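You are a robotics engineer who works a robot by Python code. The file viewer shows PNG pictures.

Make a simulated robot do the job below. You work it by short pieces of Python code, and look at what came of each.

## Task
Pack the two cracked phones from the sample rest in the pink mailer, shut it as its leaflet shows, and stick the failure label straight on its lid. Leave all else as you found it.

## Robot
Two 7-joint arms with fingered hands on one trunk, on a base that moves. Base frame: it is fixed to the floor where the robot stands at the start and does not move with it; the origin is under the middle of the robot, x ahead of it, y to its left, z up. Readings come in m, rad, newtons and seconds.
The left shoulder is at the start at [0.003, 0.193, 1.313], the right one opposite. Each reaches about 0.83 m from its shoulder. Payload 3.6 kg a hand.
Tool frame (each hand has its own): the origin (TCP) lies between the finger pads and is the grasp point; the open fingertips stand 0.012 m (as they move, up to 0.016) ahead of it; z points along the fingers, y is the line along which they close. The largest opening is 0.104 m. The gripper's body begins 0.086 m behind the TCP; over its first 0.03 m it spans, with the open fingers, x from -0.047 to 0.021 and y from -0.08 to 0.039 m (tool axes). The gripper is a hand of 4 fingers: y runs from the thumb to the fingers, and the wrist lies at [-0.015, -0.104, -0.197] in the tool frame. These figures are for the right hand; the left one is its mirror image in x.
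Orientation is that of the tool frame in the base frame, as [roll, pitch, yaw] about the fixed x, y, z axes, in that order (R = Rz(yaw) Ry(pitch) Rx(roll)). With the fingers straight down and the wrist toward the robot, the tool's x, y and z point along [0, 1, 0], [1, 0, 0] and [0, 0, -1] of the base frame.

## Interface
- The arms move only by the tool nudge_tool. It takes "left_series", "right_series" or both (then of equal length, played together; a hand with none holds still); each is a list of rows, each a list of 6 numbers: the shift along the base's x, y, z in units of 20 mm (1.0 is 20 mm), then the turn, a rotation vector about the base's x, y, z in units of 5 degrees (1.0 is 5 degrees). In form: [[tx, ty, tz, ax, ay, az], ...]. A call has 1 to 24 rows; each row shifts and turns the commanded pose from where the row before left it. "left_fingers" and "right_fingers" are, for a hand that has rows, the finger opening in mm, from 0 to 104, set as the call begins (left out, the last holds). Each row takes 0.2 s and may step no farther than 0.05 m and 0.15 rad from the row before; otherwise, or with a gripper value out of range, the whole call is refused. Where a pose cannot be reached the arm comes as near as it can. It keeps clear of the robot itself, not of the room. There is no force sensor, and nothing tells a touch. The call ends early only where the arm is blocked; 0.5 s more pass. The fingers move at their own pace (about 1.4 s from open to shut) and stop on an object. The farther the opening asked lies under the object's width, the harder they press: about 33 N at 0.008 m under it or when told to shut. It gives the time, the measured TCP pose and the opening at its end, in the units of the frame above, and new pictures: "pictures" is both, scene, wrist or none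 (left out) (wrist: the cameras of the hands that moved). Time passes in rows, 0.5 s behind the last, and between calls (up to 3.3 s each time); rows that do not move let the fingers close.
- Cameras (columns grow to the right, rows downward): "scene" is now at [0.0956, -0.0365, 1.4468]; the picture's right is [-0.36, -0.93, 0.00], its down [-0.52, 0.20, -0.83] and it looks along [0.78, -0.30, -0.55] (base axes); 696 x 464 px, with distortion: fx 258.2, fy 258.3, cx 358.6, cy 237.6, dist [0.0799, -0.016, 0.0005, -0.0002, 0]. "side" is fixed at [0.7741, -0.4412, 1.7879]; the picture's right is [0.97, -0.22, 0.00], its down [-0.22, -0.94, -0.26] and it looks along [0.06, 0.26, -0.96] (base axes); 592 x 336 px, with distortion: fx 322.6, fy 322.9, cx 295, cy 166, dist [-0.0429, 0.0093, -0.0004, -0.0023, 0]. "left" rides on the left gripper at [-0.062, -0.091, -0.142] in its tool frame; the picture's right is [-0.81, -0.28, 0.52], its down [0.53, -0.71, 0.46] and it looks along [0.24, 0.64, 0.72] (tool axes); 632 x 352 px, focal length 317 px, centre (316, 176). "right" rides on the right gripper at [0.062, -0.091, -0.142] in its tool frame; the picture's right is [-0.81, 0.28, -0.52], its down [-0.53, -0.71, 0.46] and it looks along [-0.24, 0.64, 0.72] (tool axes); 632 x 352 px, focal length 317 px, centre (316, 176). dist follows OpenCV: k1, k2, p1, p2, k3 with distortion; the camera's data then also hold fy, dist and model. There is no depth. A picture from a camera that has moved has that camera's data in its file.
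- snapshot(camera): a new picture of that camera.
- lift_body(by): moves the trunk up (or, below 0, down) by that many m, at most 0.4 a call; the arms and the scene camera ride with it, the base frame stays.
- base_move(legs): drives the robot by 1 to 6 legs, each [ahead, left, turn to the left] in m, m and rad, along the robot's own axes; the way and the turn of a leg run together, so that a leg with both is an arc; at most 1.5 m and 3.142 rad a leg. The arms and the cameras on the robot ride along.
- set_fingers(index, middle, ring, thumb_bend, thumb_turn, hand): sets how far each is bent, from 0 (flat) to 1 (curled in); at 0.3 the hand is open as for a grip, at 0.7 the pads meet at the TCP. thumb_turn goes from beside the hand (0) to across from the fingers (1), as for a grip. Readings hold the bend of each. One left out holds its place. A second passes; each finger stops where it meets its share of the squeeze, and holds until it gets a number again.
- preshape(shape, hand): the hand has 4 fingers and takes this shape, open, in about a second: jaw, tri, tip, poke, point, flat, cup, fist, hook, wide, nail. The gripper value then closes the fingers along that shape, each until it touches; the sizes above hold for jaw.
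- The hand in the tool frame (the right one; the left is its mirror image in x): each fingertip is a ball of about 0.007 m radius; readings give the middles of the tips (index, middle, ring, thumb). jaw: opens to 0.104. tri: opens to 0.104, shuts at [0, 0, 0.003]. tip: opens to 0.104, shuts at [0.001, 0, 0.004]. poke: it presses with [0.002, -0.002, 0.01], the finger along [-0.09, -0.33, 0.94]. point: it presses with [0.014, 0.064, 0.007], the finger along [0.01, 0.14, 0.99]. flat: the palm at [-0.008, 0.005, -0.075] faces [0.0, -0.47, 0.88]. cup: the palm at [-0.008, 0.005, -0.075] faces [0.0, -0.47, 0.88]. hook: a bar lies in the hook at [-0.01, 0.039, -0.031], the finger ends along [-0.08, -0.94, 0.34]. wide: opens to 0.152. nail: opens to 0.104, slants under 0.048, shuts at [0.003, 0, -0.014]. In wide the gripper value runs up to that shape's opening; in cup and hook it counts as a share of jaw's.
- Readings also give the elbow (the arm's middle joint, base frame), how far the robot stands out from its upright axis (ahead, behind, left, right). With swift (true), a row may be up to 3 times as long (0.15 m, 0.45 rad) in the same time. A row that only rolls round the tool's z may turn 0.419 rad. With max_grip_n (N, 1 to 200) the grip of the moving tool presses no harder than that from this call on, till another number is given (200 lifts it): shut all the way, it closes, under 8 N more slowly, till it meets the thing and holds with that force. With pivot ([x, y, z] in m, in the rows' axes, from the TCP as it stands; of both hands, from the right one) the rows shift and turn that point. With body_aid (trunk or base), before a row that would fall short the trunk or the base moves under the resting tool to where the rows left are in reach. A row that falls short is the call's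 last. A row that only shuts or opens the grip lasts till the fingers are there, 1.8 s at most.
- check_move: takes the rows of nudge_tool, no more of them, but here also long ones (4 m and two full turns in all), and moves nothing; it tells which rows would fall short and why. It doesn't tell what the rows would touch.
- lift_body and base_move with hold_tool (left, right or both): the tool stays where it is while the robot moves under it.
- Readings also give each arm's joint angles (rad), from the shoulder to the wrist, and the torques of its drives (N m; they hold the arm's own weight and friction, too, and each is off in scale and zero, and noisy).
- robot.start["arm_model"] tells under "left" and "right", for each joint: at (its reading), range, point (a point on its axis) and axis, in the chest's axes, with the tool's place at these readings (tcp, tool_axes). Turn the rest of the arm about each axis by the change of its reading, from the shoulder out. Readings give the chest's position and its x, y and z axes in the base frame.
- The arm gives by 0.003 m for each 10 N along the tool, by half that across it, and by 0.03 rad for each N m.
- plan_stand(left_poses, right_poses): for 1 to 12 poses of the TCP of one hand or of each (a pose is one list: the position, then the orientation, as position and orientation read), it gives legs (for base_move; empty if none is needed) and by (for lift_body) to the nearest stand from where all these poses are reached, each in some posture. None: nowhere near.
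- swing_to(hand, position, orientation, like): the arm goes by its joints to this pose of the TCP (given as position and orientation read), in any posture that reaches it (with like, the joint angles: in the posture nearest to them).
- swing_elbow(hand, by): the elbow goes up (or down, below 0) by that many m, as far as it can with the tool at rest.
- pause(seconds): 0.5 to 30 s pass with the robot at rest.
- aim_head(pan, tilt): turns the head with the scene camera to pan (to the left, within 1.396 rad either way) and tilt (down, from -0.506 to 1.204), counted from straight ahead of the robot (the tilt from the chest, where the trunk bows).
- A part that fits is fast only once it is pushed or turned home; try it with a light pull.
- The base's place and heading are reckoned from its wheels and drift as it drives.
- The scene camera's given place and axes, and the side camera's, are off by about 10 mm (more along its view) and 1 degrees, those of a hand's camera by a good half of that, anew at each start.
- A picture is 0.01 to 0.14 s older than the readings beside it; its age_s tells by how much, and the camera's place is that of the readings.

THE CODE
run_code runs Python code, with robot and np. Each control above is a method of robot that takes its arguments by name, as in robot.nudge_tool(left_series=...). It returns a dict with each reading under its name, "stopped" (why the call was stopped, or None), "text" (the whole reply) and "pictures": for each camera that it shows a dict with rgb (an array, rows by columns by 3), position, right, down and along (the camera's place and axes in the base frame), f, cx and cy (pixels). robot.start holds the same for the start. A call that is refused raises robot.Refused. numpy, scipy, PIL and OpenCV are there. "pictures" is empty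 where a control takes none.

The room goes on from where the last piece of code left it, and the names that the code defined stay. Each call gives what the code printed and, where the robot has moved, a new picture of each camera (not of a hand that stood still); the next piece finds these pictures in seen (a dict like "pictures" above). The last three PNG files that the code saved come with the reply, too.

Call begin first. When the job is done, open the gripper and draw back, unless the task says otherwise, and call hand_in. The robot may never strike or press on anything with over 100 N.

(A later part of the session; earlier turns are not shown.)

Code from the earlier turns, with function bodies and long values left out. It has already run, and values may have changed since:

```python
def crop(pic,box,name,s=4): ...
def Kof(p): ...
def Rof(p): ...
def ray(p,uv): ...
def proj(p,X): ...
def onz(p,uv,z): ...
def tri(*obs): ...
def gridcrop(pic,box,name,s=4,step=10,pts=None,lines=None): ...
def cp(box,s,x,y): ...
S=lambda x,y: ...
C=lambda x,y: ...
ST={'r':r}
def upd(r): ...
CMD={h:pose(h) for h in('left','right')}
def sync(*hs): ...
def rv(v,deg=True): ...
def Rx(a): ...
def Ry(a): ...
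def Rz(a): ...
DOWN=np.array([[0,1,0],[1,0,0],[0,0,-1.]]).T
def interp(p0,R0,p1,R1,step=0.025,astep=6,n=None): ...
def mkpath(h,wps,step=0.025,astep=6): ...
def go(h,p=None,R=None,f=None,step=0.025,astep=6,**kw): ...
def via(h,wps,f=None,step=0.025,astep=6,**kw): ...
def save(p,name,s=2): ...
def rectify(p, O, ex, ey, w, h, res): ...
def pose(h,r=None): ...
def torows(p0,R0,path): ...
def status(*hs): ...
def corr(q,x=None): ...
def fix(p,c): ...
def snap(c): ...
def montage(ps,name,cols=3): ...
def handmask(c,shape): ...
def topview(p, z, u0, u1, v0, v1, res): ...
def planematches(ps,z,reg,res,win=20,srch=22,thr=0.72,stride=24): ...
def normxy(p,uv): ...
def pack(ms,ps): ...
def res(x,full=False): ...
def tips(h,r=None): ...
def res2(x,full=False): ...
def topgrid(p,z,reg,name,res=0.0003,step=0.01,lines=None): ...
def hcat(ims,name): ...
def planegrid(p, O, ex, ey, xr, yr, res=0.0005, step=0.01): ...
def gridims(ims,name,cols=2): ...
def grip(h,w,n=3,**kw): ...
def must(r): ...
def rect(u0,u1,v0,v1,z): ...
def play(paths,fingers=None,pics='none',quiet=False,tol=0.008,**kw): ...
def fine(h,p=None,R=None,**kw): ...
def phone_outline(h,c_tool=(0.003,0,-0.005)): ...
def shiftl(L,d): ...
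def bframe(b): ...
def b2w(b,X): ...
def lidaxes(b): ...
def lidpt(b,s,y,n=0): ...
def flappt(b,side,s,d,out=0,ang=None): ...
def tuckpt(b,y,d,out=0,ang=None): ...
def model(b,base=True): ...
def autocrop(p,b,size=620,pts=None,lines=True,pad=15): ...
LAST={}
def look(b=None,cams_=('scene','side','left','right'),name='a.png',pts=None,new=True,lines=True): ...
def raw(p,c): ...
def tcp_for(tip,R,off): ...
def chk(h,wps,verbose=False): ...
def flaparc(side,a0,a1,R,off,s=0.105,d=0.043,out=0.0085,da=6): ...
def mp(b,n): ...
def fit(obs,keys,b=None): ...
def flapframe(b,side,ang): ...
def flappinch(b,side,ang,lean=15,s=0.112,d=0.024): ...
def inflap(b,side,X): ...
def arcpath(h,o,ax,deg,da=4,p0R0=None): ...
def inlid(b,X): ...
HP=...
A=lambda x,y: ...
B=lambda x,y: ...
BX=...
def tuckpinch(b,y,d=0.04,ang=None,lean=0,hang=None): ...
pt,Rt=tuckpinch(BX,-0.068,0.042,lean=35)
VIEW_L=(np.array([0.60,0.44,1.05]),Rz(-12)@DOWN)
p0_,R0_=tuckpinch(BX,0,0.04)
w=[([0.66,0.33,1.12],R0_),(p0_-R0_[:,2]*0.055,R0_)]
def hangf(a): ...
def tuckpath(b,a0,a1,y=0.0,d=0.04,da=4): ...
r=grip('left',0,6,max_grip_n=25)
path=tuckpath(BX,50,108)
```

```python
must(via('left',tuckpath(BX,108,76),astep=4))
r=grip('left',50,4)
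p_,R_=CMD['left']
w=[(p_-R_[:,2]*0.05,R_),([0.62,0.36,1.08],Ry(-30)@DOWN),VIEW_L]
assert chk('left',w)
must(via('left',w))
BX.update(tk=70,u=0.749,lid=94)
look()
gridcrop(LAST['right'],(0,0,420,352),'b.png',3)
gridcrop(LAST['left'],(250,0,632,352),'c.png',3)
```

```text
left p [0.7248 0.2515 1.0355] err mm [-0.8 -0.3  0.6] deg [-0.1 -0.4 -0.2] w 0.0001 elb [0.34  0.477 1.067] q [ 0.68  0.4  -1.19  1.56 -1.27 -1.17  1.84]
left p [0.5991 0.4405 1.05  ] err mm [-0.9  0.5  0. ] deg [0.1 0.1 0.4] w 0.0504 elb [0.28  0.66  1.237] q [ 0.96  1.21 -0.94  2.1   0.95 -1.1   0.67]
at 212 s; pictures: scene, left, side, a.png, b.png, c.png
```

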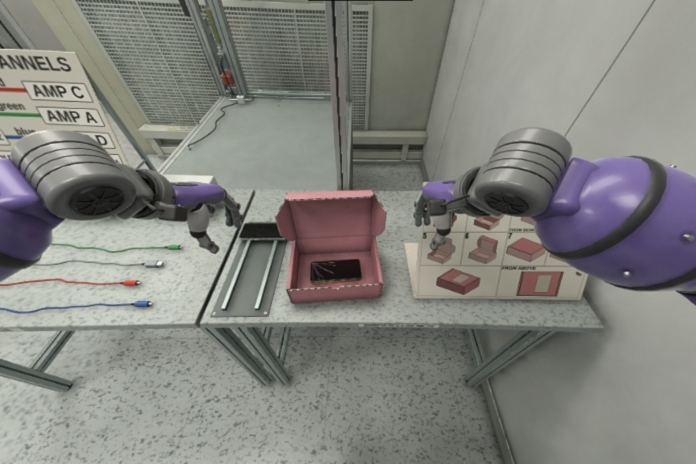

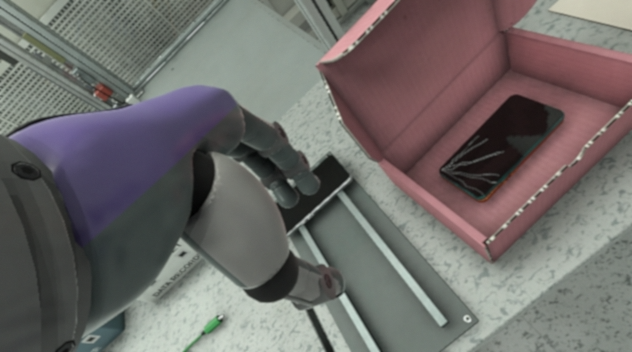

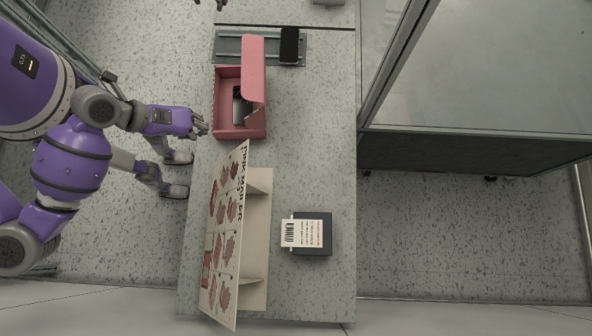

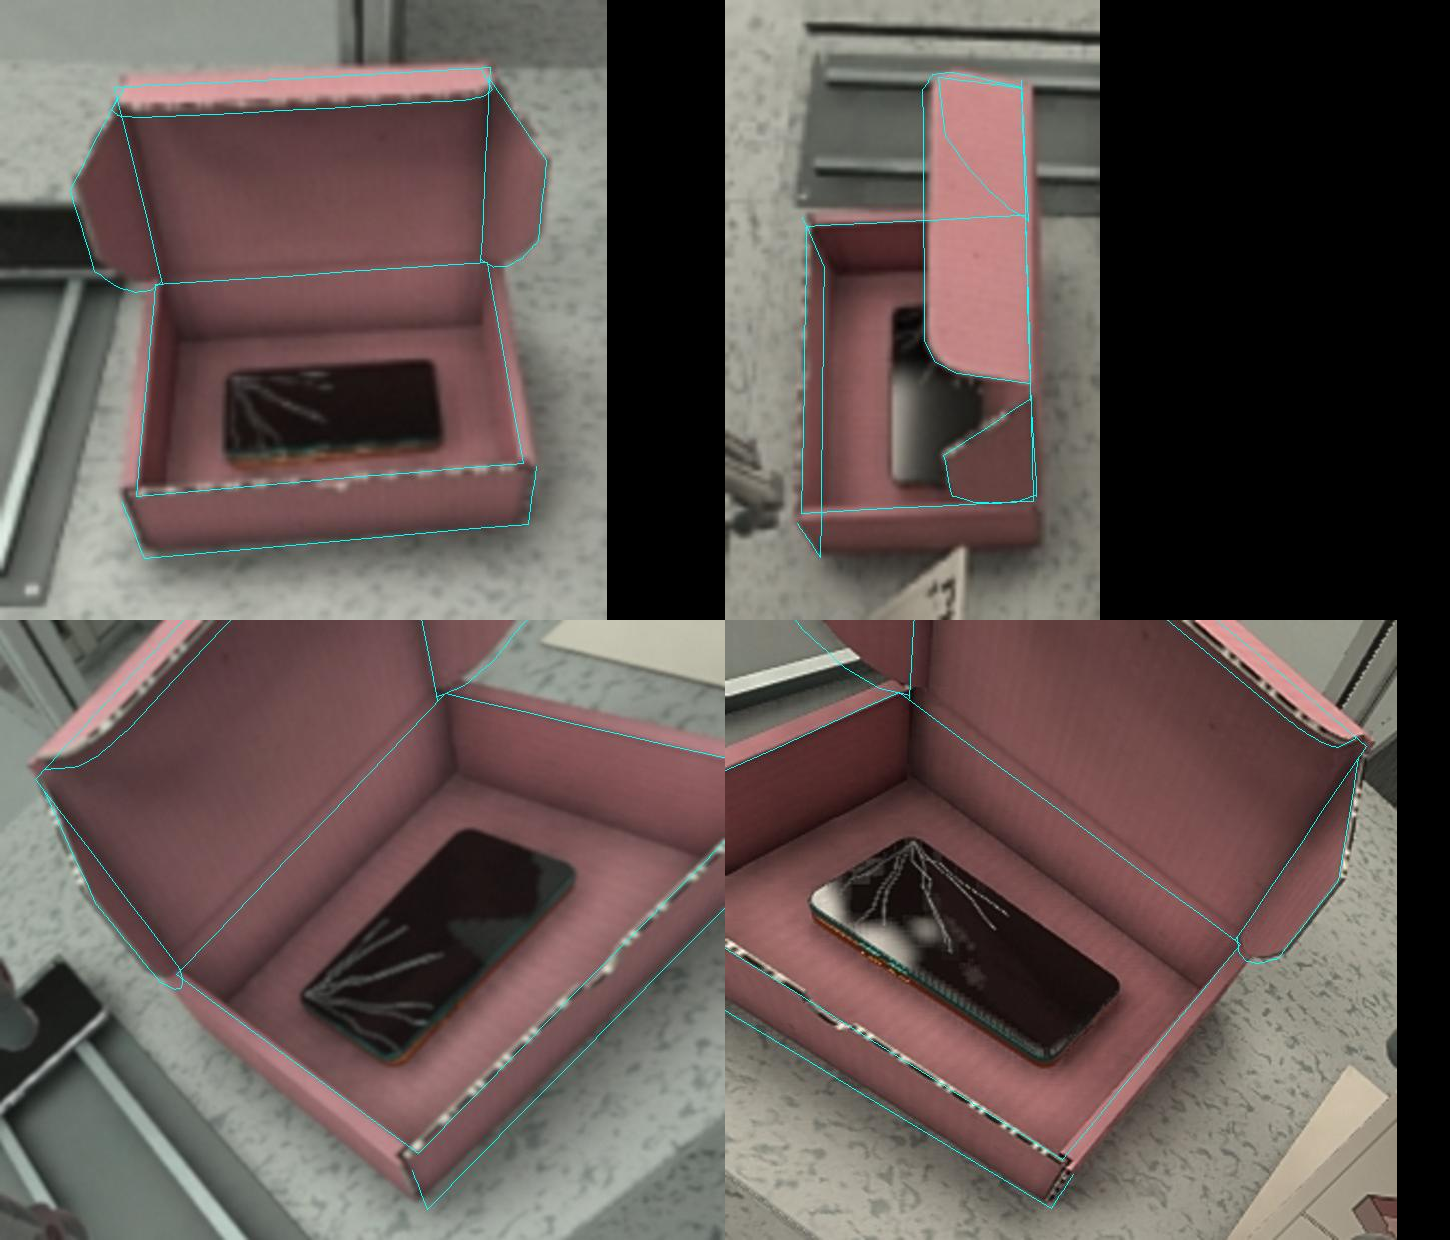

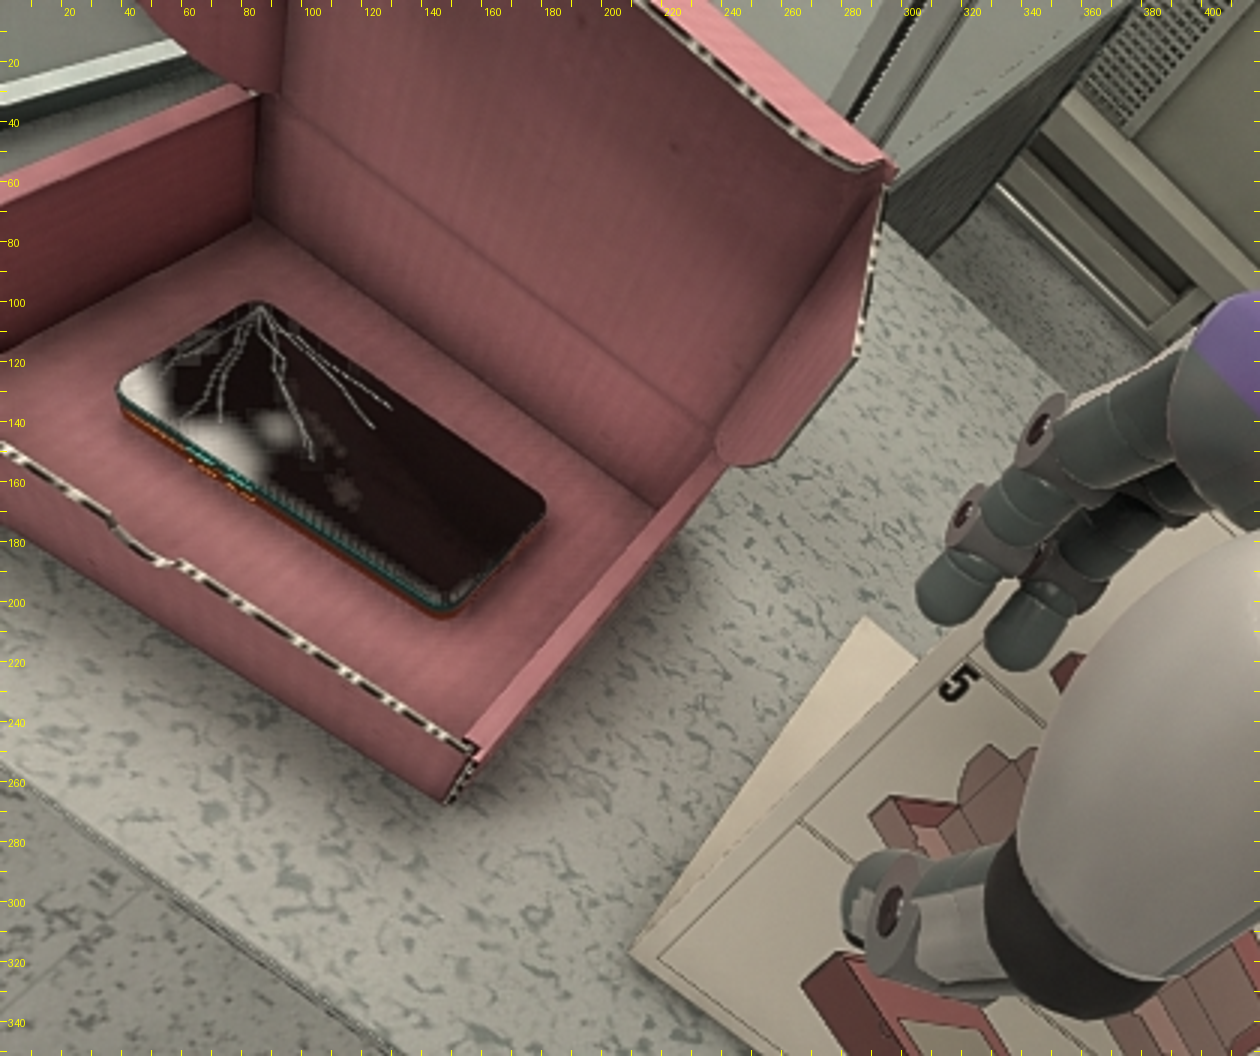

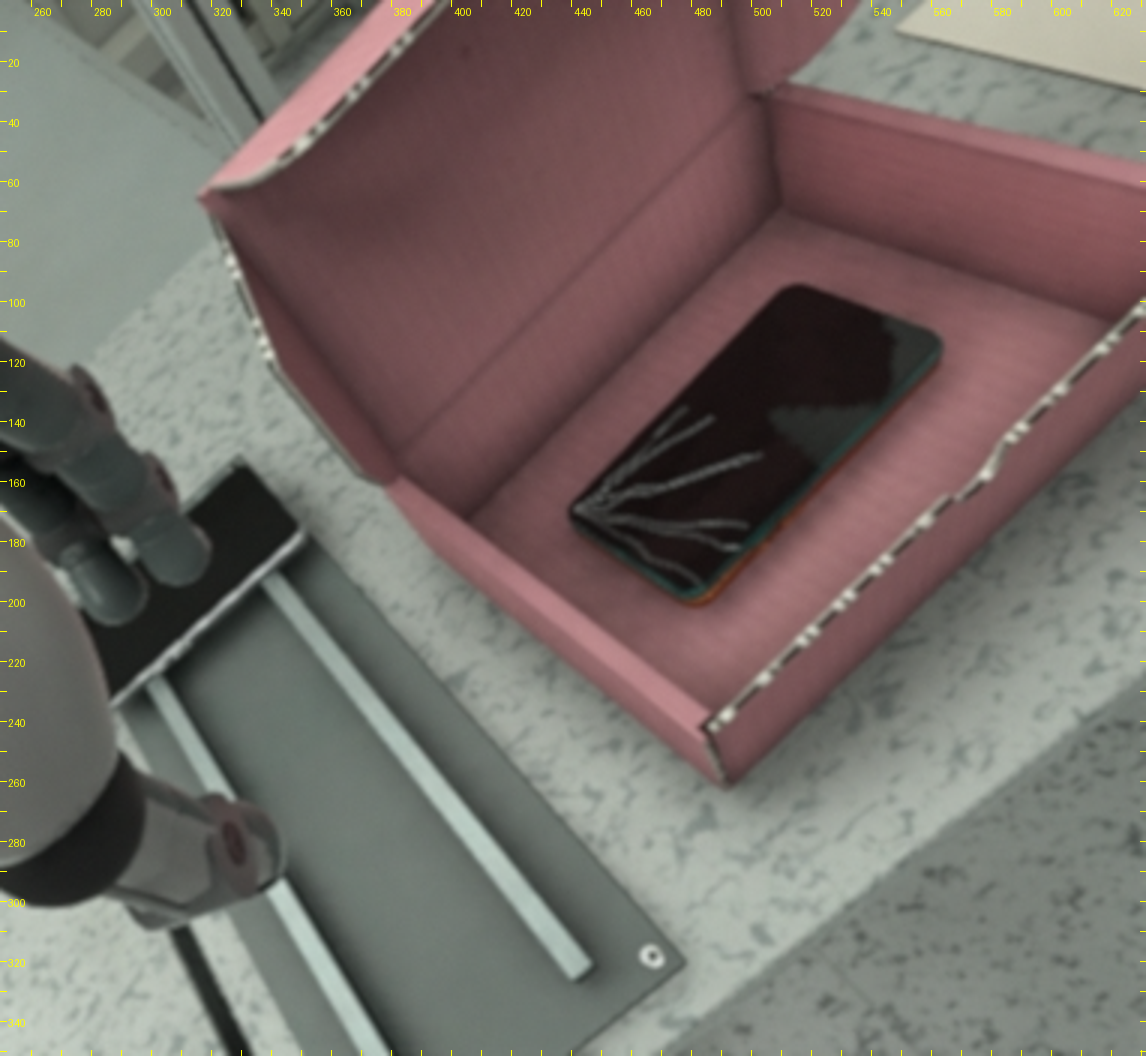

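```python
A=lambda x,y:cp((0,0),3,x,y); B=lambda x,y:cp((250,0),3,x,y); R_,L_=LAST['right'],LAST['left']
BX=fit([(R_,'HR',A(714,433)),(R_,'LR',A(897,172)),(R_,'fr1',A(858,357)),(R_,'fr2',A(778,460)),(R_,'iBL',A(256,217)),(R_,'FRt',A(476,751)),(R_,'FRb',A(448,803)),(R_,'HL',A(278,97)),
 (L_,'FLt',B(705,730)),(L_,'FLb',B(727,787)),(L_,'HL',B(398,458)),(L_,'LL',B(198,198)),(L_,'fl1',B(272,365)),(L_,'iBR',B(782,207)),(L_,'HR',B(752,97))],['u','v','yaw','lid','fl','fr'])
BX['tk']=66
def corner(b,side,ang,w=0.064,psi=40,lean=15,rel=0,s=0.112,d=0.047):
    o,es,ev,en=lidaxes(b)
    R0=np.array([np.cross(-en,-es),-en,-es]).T
    R=rv(ev*rel)@rv(en*side*lean)@rv(es*-side*psi)@R0
    T=flappt(b,side,s,d,0.0085,ang)
    return T-R@np.array([0,-w/2-0.007,0.003]),R
for side,h in((1,'left'),(-1,'right')):
  for lid,ang,rel in((94,62,0),(94,97,0),(35,97,12)):
    b=dict(BX,lid=lid); p_,R_=corner(b,side,ang,rel=rel); m=np.array([-side,1,1])
    print(h,lid,ang,'idx',inlid(b,p_+R_@(m*[0.006,0.039,0.004]))[0],'z',R_[:,2],'cam',p_+R_@(m*HP['cam']),'wrist',p_+R_@(m*HP['wrist']))
```

```text
{'u': 0.7534, 'v': 0.2519, 'yaw': 4.3623, 'lid': 95.5861, 'fl': 66.5338, 'fr': 63.644, 'tk': 70}
[[-0.1, 3.1], [1.4, 0.0], [1.3, -0.9], [-1.9, 2.6], [1.6, -1.5], [1.5, 0.8], [-0.0, 1.0], [-1.4, 3.1], [-2.0, -0.3], [-0.3, -0.2], [0.0, 2.1], [-0.7, 1.2], [0.3, 0.5], [-2.5, -0.9], [0.3, 2.4]]
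left 94 62 idx [ 0.1252  0.0819 -0.0184] z [-0.0475 -0.2632 -0.9636] cam [0.6425 0.4029 1.1298] wrist [0.6783 0.4852 1.1626]
left 94 97 idx [ 0.1252  0.0551 -0.0082] z [-0.0475 -0.2632 -0.9636] cam [0.6344 0.3754 1.1305] wrist [0.6702 0.4576 1.1633]
left 35 97 idx [ 0.1133  0.0551 -0.0097] z [ 0.6765 -0.208  -0.7064] cam [0.4688 0.3627 0.9424] wrist [0.4673 0.4421 0.9955]
right 94 62 idx [ 0.1252 -0.0819 -0.0184] z [-0.0869  0.2529 -0.9636] cam [0.6667 0.0858 1.1298] wrist [0.7145 0.01   1.1626]
right 94 97 idx [ 0.1252 -0.0551 -0.0082] z [-0.0869  0.2529 -0.9636] cam [0.6545 0.1118 1.1305] wrist [0.7024 0.036  1.1633]
right 35 97 idx [ 0.1133 -0.0551 -0.0097] z [ 0.6372  0.3082 -0.7064] cam [0.4889 0.0992 0.9424] wrist [0.4995 0.0205 0.9955]
at 212 s; pictures: none, as the robot has not moved
```

```python
ZH=0.8675
CP=dict(w=0.0625,psi=35,lean=10)
def leaflet_dist(X):
    O=np.array([0.594,0.039,0.802]); e1=np.array([0,-1.,0]); e2=np.array([0.151,0,0.263]); L2=np.linalg.norm(e2); e2/=L2
    D=np.atleast_2d(X)-O; a=np.clip(D@e1,0,0.42); b=np.clip(D@e2,0,L2)
    return np.linalg.norm(D-a[:,None]*e1-b[:,None]*e2,axis=1)
HB=np.array([[x_,y_,z_] for x_ in(-0.047,0.021) for y_ in(-0.07,-0.02,0.039) for z_ in(-0.086,-0.116)]+[[-0.04,0.07,-0.04],[-0.035,0.06,0],[0,-0.065,0],[0,-0.07,-0.05]])
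PATHS={}
for side,h in((1,'left'),(-1,'right')):
    st=corner(BX,side,60,**CP); pre=(st[0]+[0,0,0.085],st[1])
    seq=[pre,st,corner(BX,side,97,**CP)]+[corner(dict(BX,lid=l),side,97,rel=(95-l)/5,**CP) for l in(80,65,50,35)]
    PATHS[h]=seq; print(h,chk(h,seq))
    m=np.array([-side,1,1])
    print([inlid(dict(BX,lid=l),q[0]+q[1]@(m*[0.006,CP['w']/2+0.007,0.004]))[0] for q,l in zip(seq[1:],(95.6,95.6,80,65,50,35))])
print([(round(leaflet_dist(q[0]+HB@q[1].T).min(),3),round(leaflet_dist(q[0]+q[1]@HP['wrist'])[0],3)) for q in PATHS['right']])
```

```text
left True
[array([ 0.1195,  0.0881, -0.0227]), array([ 0.1195,  0.06  , -0.0115]), array([ 0.1164,  0.06  , -0.0118]), array([ 0.1133,  0.06  , -0.012 ]), array([ 0.1101,  0.06  , -0.012 ]), array([ 0.107 ,  0.06  , -0.0118])]
right True
[array([ 0.1195, -0.0881, -0.0227]), array([ 0.1195, -0.06  , -0.0115]), array([ 0.1164, -0.06  , -0.0118]), array([ 0.1133, -0.06  , -0.012 ]), array([ 0.1101, -0.06  , -0.012 ]), array([ 0.107 , -0.06  , -0.0118])]
[(np.float64(0.063), np.float64(0.196)), (np.float64(0.01), np.float64(0.113)), (np.float64(0.032), np.float64(0.119)), (np.float64(0.046), np.float64(0.141)), (np.float64(0.064), np.float64(0.172)), (np.float64(0.075), np.float64(0.189)), (np.float64(0.075), np.float64(0.19))]
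at 212 s; pictures: scene, side
```

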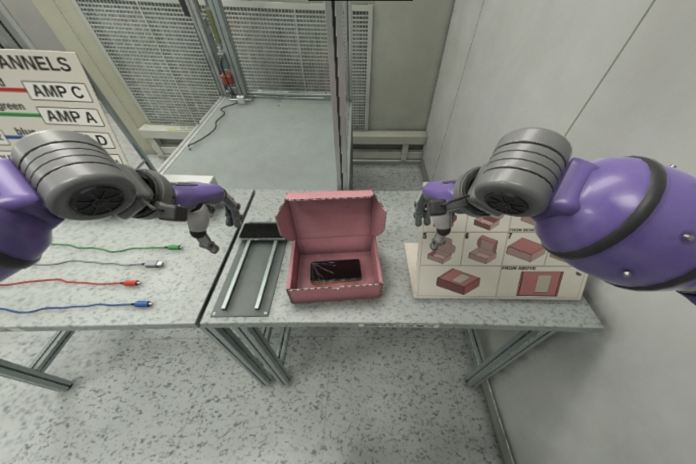

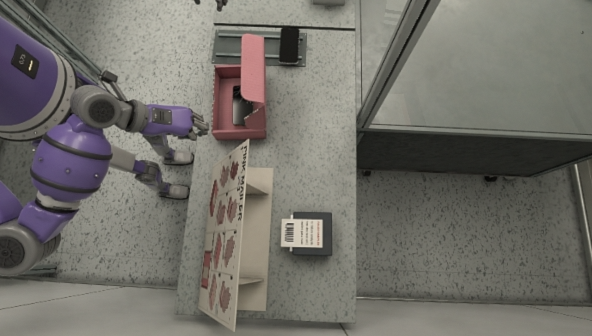

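```python
CP=dict(w=0.061,psi=35,lean=8)
upd(robot.preshape(shape='jaw',hand='left')); upd(robot.preshape(shape='jaw',hand='right'))
HS={'left':1,'right':-1}
def both(fn,fingers=None,step=0.02,astep=5,**kw):
    # fn(h,side) -> list of waypoints, same count for both hands
    W={h:fn(h,s_) for h,s_ in HS.items()}; cur={h:CMD[h] for h in HS}; paths={h:[] for h in HS}
    for k in range(len(W['left'])):
        n=max(len(interp(*cur[h],*W[h][k],step,astep)) for h in HS)
        for h in HS: paths[h]+=interp(*cur[h],*W[h][k],n=n); cur[h]=W[h][k]
    return play(paths,None if fingers is None else {h:fingers for h in HS},**kw)
def up(q,dz): return (q[0]+[0,0,dz],q[1])
must(both(lambda h,s_:[(CMD[h][0]*[1,1,0]+[0.02,0,1.10],CMD[h][1]),up(corner(BX,s_,63,**CP),0.095)],fingers=78))
must(both(lambda h,s_:[up(corner(BX,s_,63,**CP),0.03)],step=0.012))
look(pts=list(tips('left'))+list(tips('right')))
for h in HS: print(inflap(BX,HS[h],tips(h)[3]),inlid(BX,tips(h)[:3]))
```

```text
left p [0.7485 0.3629 1.0792] err mm [-0.5 -2.5 -1.4] deg [-0.2  0.  -0.1] w 0.0769 elb [0.415 0.552 1.219] q [ 1.26  0.67 -0.94  1.27  1.35 -1.16 -0.06]
right p [0.7647 0.1411 1.0823] err mm [-1.5  2.1  1.7] deg [0.  0.6 0.3] w 0.0788 elb [ 0.467 -0.094  1.214] q [ 1.31  0.36 -0.92  1.1   1.23 -1.21 -0.07]
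left p [0.7475 0.3635 1.0142] err mm [-1.5 -2.  -1.4] deg [-0.1 -0.1 -0.1] w 0.0769 elb [0.407 0.545 1.192] q [ 1.16  0.64 -0.94  1.22  1.32 -1.05 -0.13]
right p [0.7651 0.1398 1.0176] err mm [-1.1  0.8  2. ] deg [0.2 0.4 0.1] w 0.0788 elb [ 0.458 -0.09   1.188] q [ 1.21  0.34 -0.92  1.04  1.2  -1.1  -0.15]
[0.1396 0.0589 0.0102] [[ 0.1473  0.0805 -0.0223]
 [ 0.1442  0.0943 -0.0317]
 [ 0.1466  0.1069 -0.0427]]
[0.1421 0.0594 0.0076] [[ 0.1495 -0.0822 -0.0227]
 [ 0.1481 -0.0947 -0.0324]
 [ 0.1507 -0.1082 -0.0424]]
at 219 s; pictures: scene, right, left, side, a.png
```

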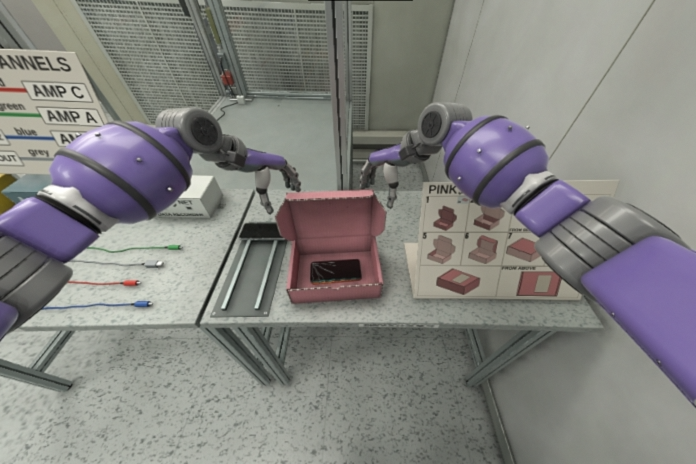

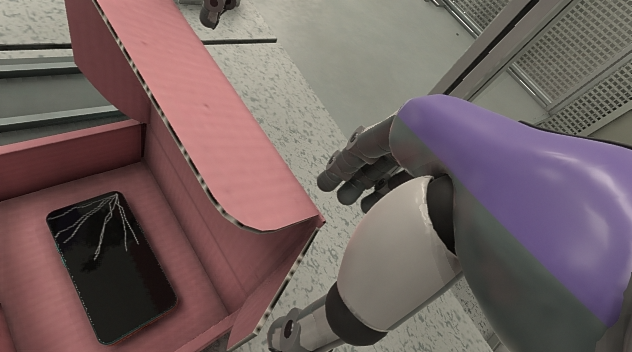

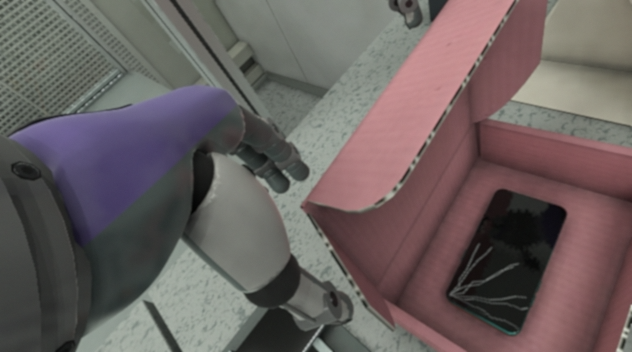

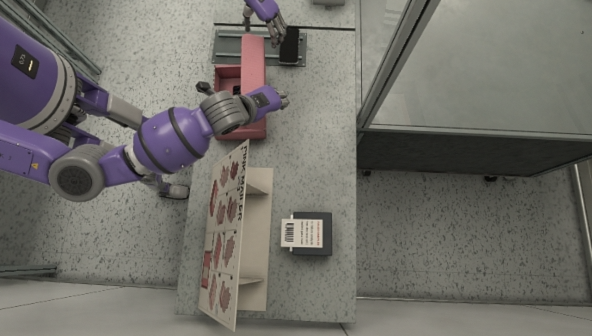

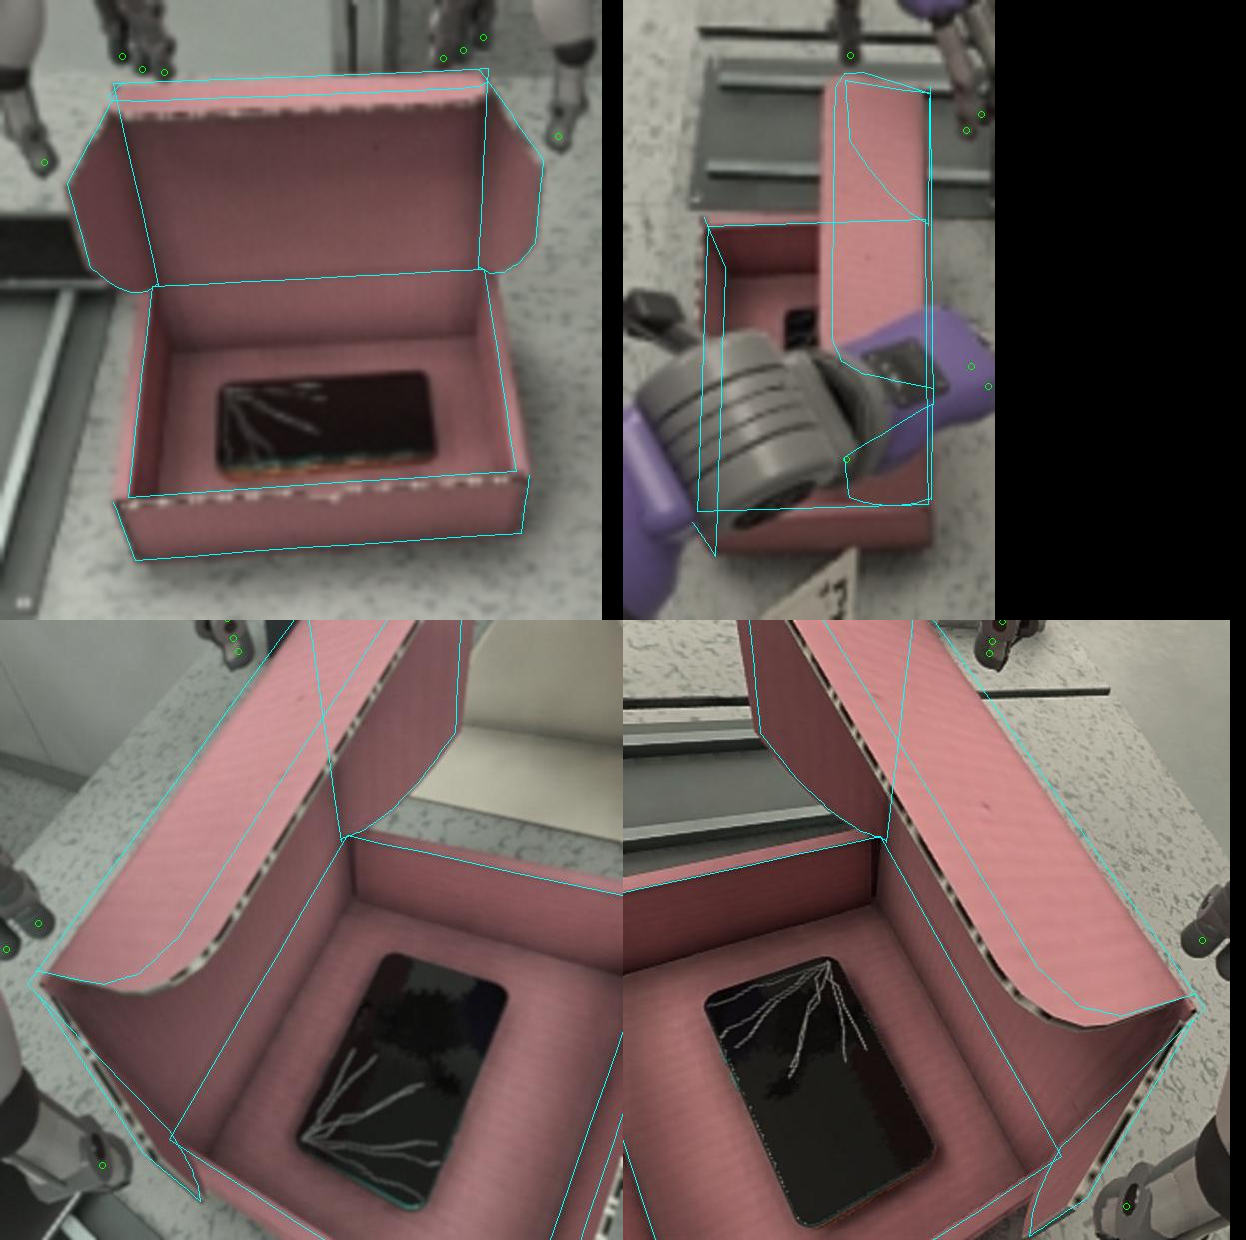

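```python
BX.update(lid=94.5,tk=72)
must(both(lambda h,s_:[up(corner(BX,s_,58,**CP),0.025),corner(BX,s_,58,**CP)],step=0.01))
must(both(lambda h,s_:[CMD[h],CMD[h]],fingers=61,max_grip_n=15))
for h in HS: print(ST['r'][h+'_grip_width'],inflap(BX,HS[h],tips(h)[3]),inlid(BX,tips(h)[0]))
must(both(lambda h,s_:[corner(BX,s_,a,**CP) for a in np.linspace(62,96,8)]))
BX.update(fl=97,fr=97)
look(pts=list(tips('left'))+list(tips('right')))
for h in HS: print(inflap(BX,HS[h],tips(h)[3]),inlid(BX,tips(h)[0]))
```

```text
left p [0.7482 0.367  0.9854] err mm [-0.9 -1.7 -0.1] deg [-0.1 -0.  -0. ] w 0.0769 elb [0.401 0.547 1.179] q [ 1.1   0.63 -0.94  1.18  1.31 -0.98 -0.18]
right p [0.7657 0.1362 0.9871] err mm [-1.2  0.4  1.6] deg [-0.   0.5  0.1] w 0.0788 elb [ 0.447 -0.084  1.174] q [ 1.17  0.33 -0.92  1.01  1.19 -1.03 -0.2 ]
left p [0.7482 0.3671 0.9849] err mm [-0.9 -1.6 -0.6] deg [-0.2 -0.1 -0.1] w 0.0608 elb [0.401 0.547 1.179] q [ 1.1   0.63 -0.94  1.18  1.31 -0.98 -0.18]
right p [0.7656 0.136  0.9869] err mm [-1.3  0.1  1.4] deg [-0.   0.5  0.1] w 0.0612 elb [ 0.447 -0.084  1.174] q [ 1.17  0.33 -0.92  1.01  1.19 -1.03 -0.2 ]
0.0608 [0.1119 0.0463 0.0139] [[ 0.116   0.0878 -0.0221]]
0.0612 [0.1134 0.0474 0.0126] [[ 0.1186 -0.0896 -0.0204]]
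left p [0.738  0.3375 0.9844] err mm [-1.1 -1.7 -2. ] deg [-0.2 -0.2 -0.2] w 0.0624 elb [0.4   0.54  1.173] q [ 1.09  0.62 -0.96  1.27  1.24 -0.97 -0.06]
right p [0.7519 0.1641 0.9859] err mm [-0.7  0.7 -0.5] deg [-0.1  0.6  0.3] w 0.062 elb [ 0.447 -0.085  1.173] q [ 1.16  0.32 -0.98  1.09  1.16 -1.01 -0.08]
[0.1099 0.0487 0.0092] [[ 0.1146  0.0591 -0.0097]]
[0.1119 0.0488 0.0111] [[ 0.1166 -0.0605 -0.0089]]
at 224 s; pictures: scene, right, left, side, a.png
```

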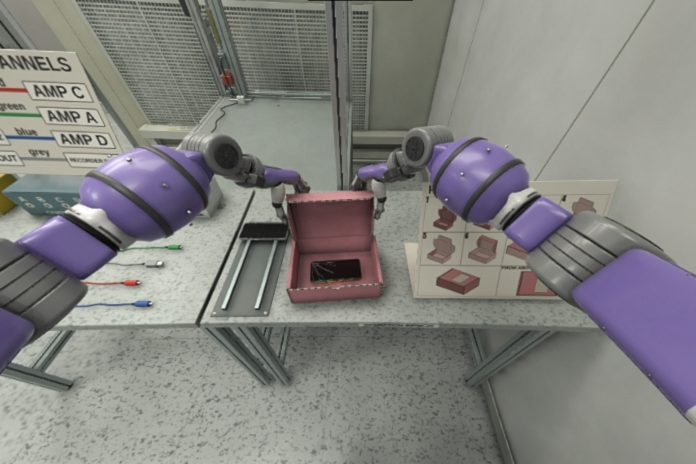

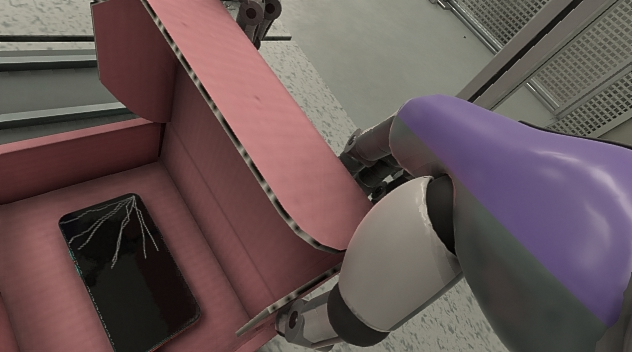

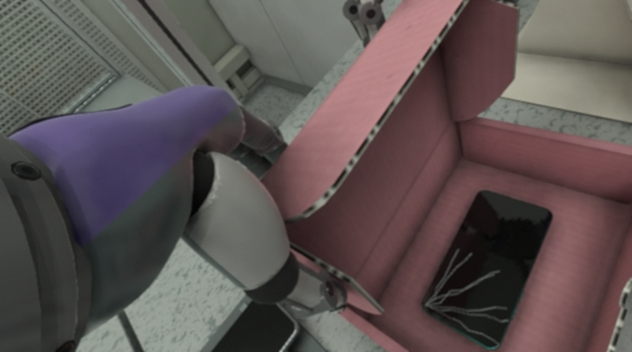

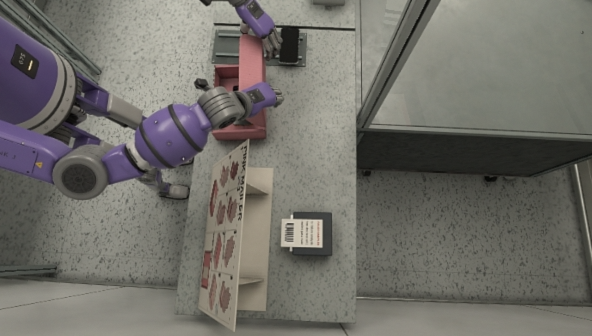

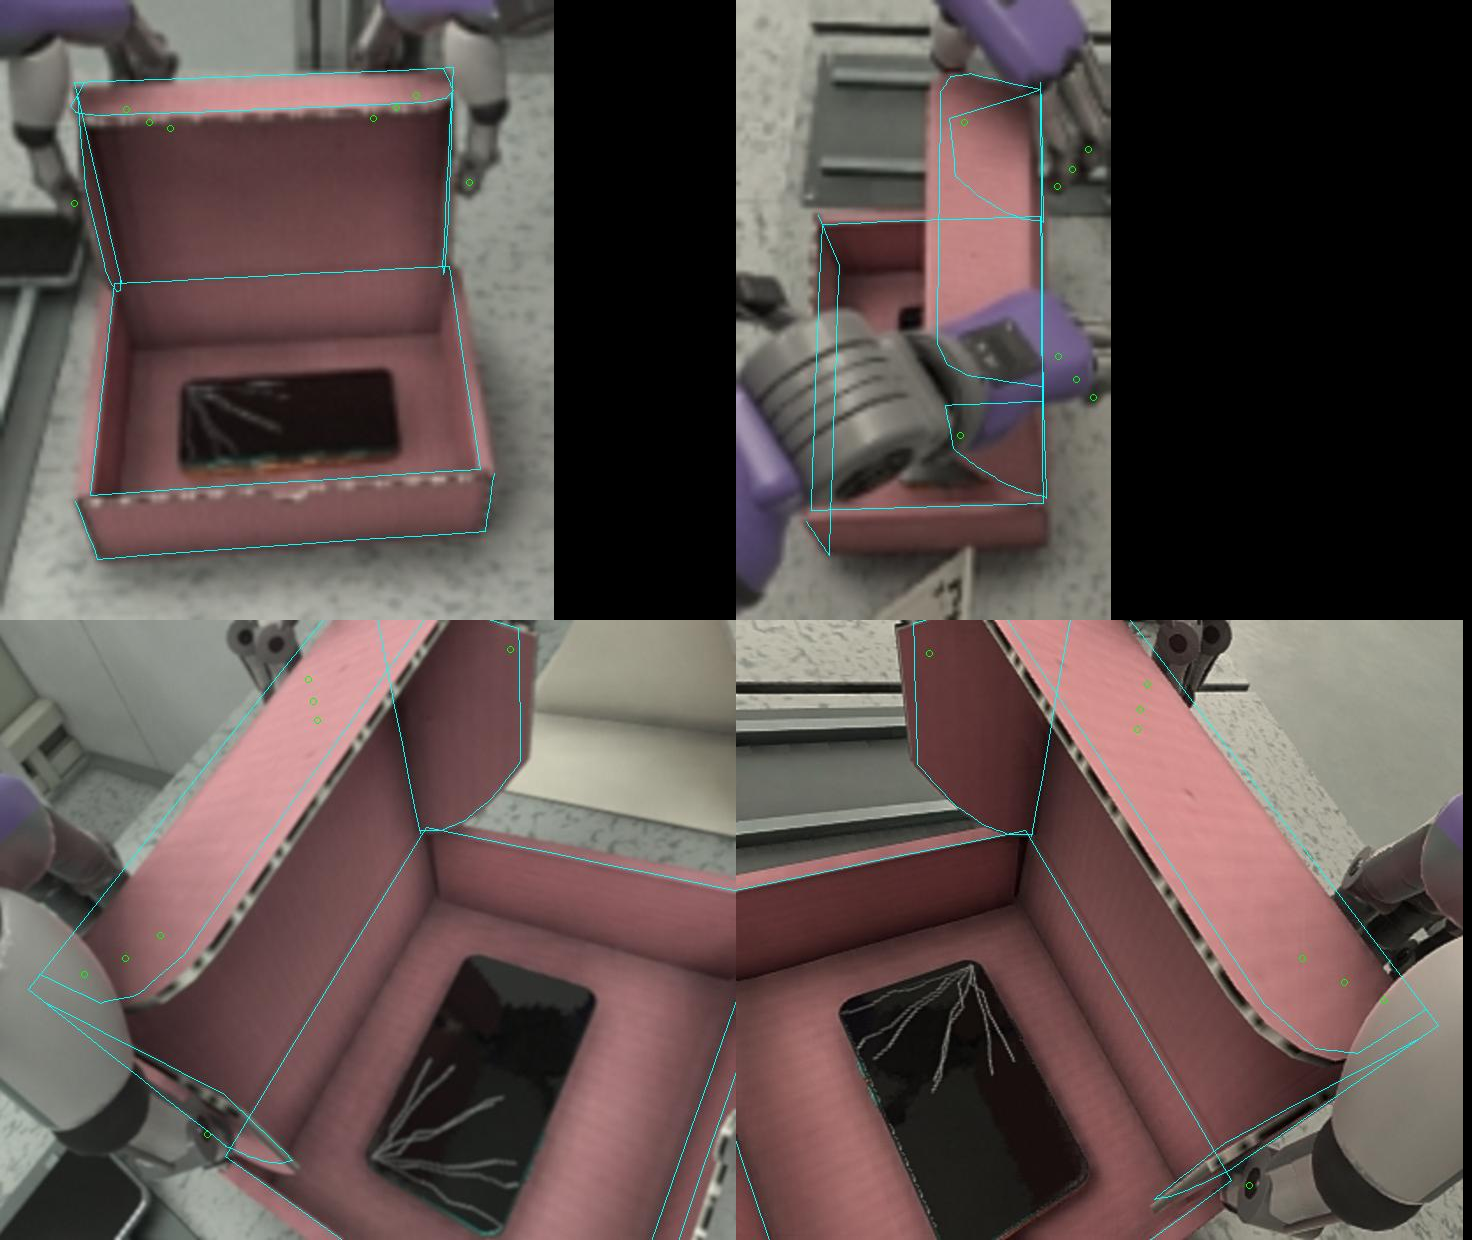

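```python
def lidswing(l0,l1,ang=96):
    n=int(np.ceil(abs(l1-l0)/3))
    return lambda h,s_:[corner(dict(BX,lid=l),s_,ang,rel=(95-l)/5,**CP) for l in np.linspace(l0,l1,n+1)[1:]]
must(both(lidswing(94.5,62)))
BX['lid']=61
look(pts=list(tips('left'))+list(tips('right')))
```

```text
left p [0.6772 0.3351 0.9607] err mm [-1.4  0.5 -0.1] deg [-0.4 -0.  -0. ] w 0.0475 elb [0.301 0.594 1.129] q [ 0.65  0.84 -0.87  1.81  0.54 -0.56  0.35]
right p [0.6893 0.1593 0.9617] err mm [-2.8  0.5  0.9] deg [-0.3  0.2  0.1] w 0.0463 elb [ 0.357 -0.156  1.101] q [ 0.75  0.56 -0.94  1.71  0.51 -0.68  0.25]
at 227 s; pictures: scene, right, left, side, a.png
```

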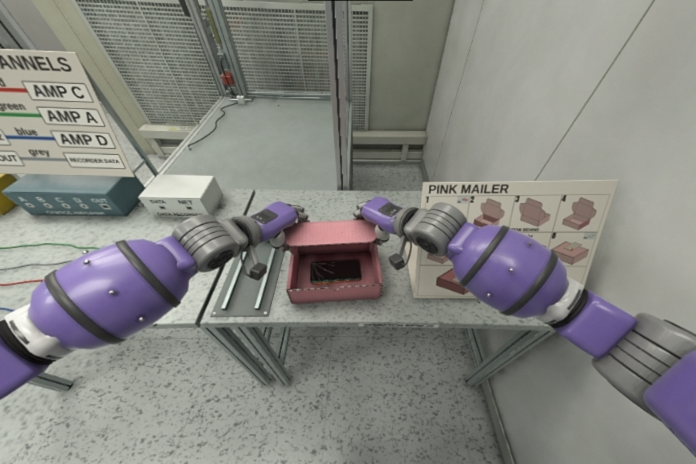

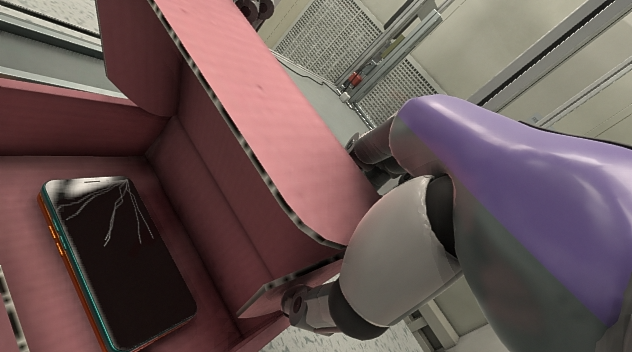

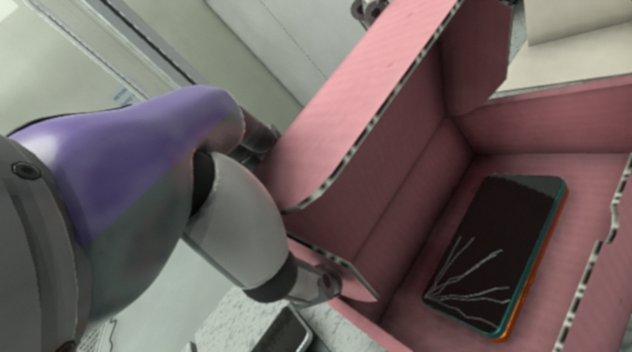

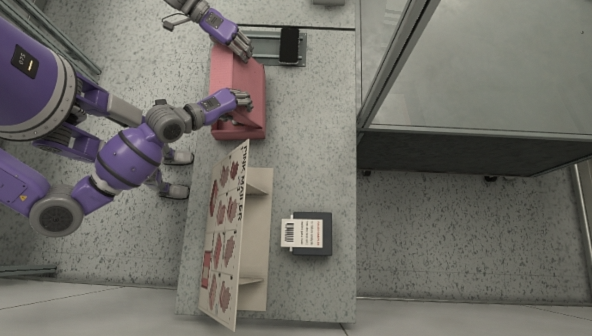

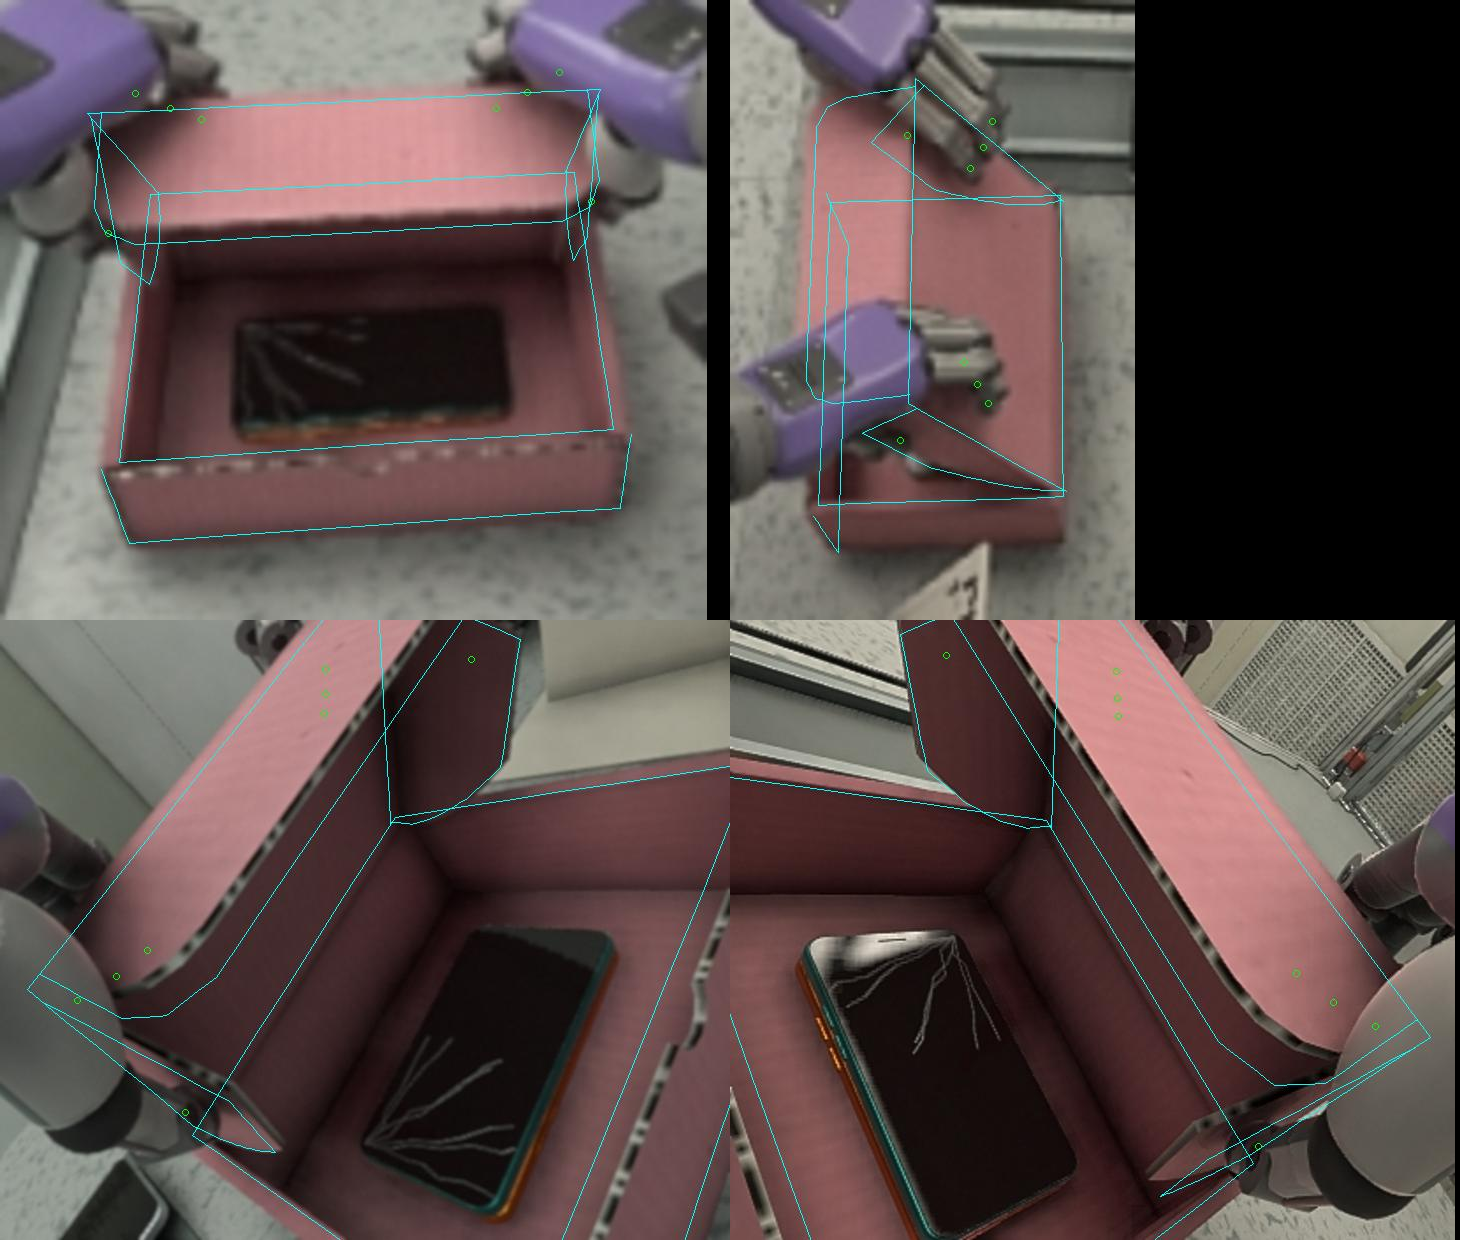

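```python
must(both(lidswing(62,38,ang=93)))
BX.update(lid=39,u=0.751)
look(pts=list(tips('left'))+list(tips('right')))
for h in HS: print(ST['r'][h+'_grip_width'],tips(h))
```

```text
left p [0.6474 0.3342 0.9221] err mm [-1.5 -0.6 -1.5] deg [-0.4  0.1  0. ] w 0.0497 elb [0.211 0.555 1.06 ] q [ 0.18  0.65 -0.53  1.8  -0.06 -0.22  0.38]
right p [0.6604 0.1571 0.9247] err mm [-2.1  3.   1.1] deg [-0.3  0.3  0.1] w 0.0479 elb [ 0.266 -0.136  1.041] q [ 0.35  0.48 -0.72  1.73 -0.04 -0.31  0.26]
0.0497 [[0.6666 0.3119 0.9362]
 [0.6739 0.3275 0.9409]
 [0.675  0.3444 0.9453]
 [0.6283 0.3512 0.8994]]
0.0479 [[0.6755 0.1808 0.9373]
 [0.6848 0.1677 0.943 ]
 [0.6894 0.1516 0.9473]
 [0.6452 0.1364 0.9033]]
at 229 s; pictures: scene, right, left, side, a.png
```

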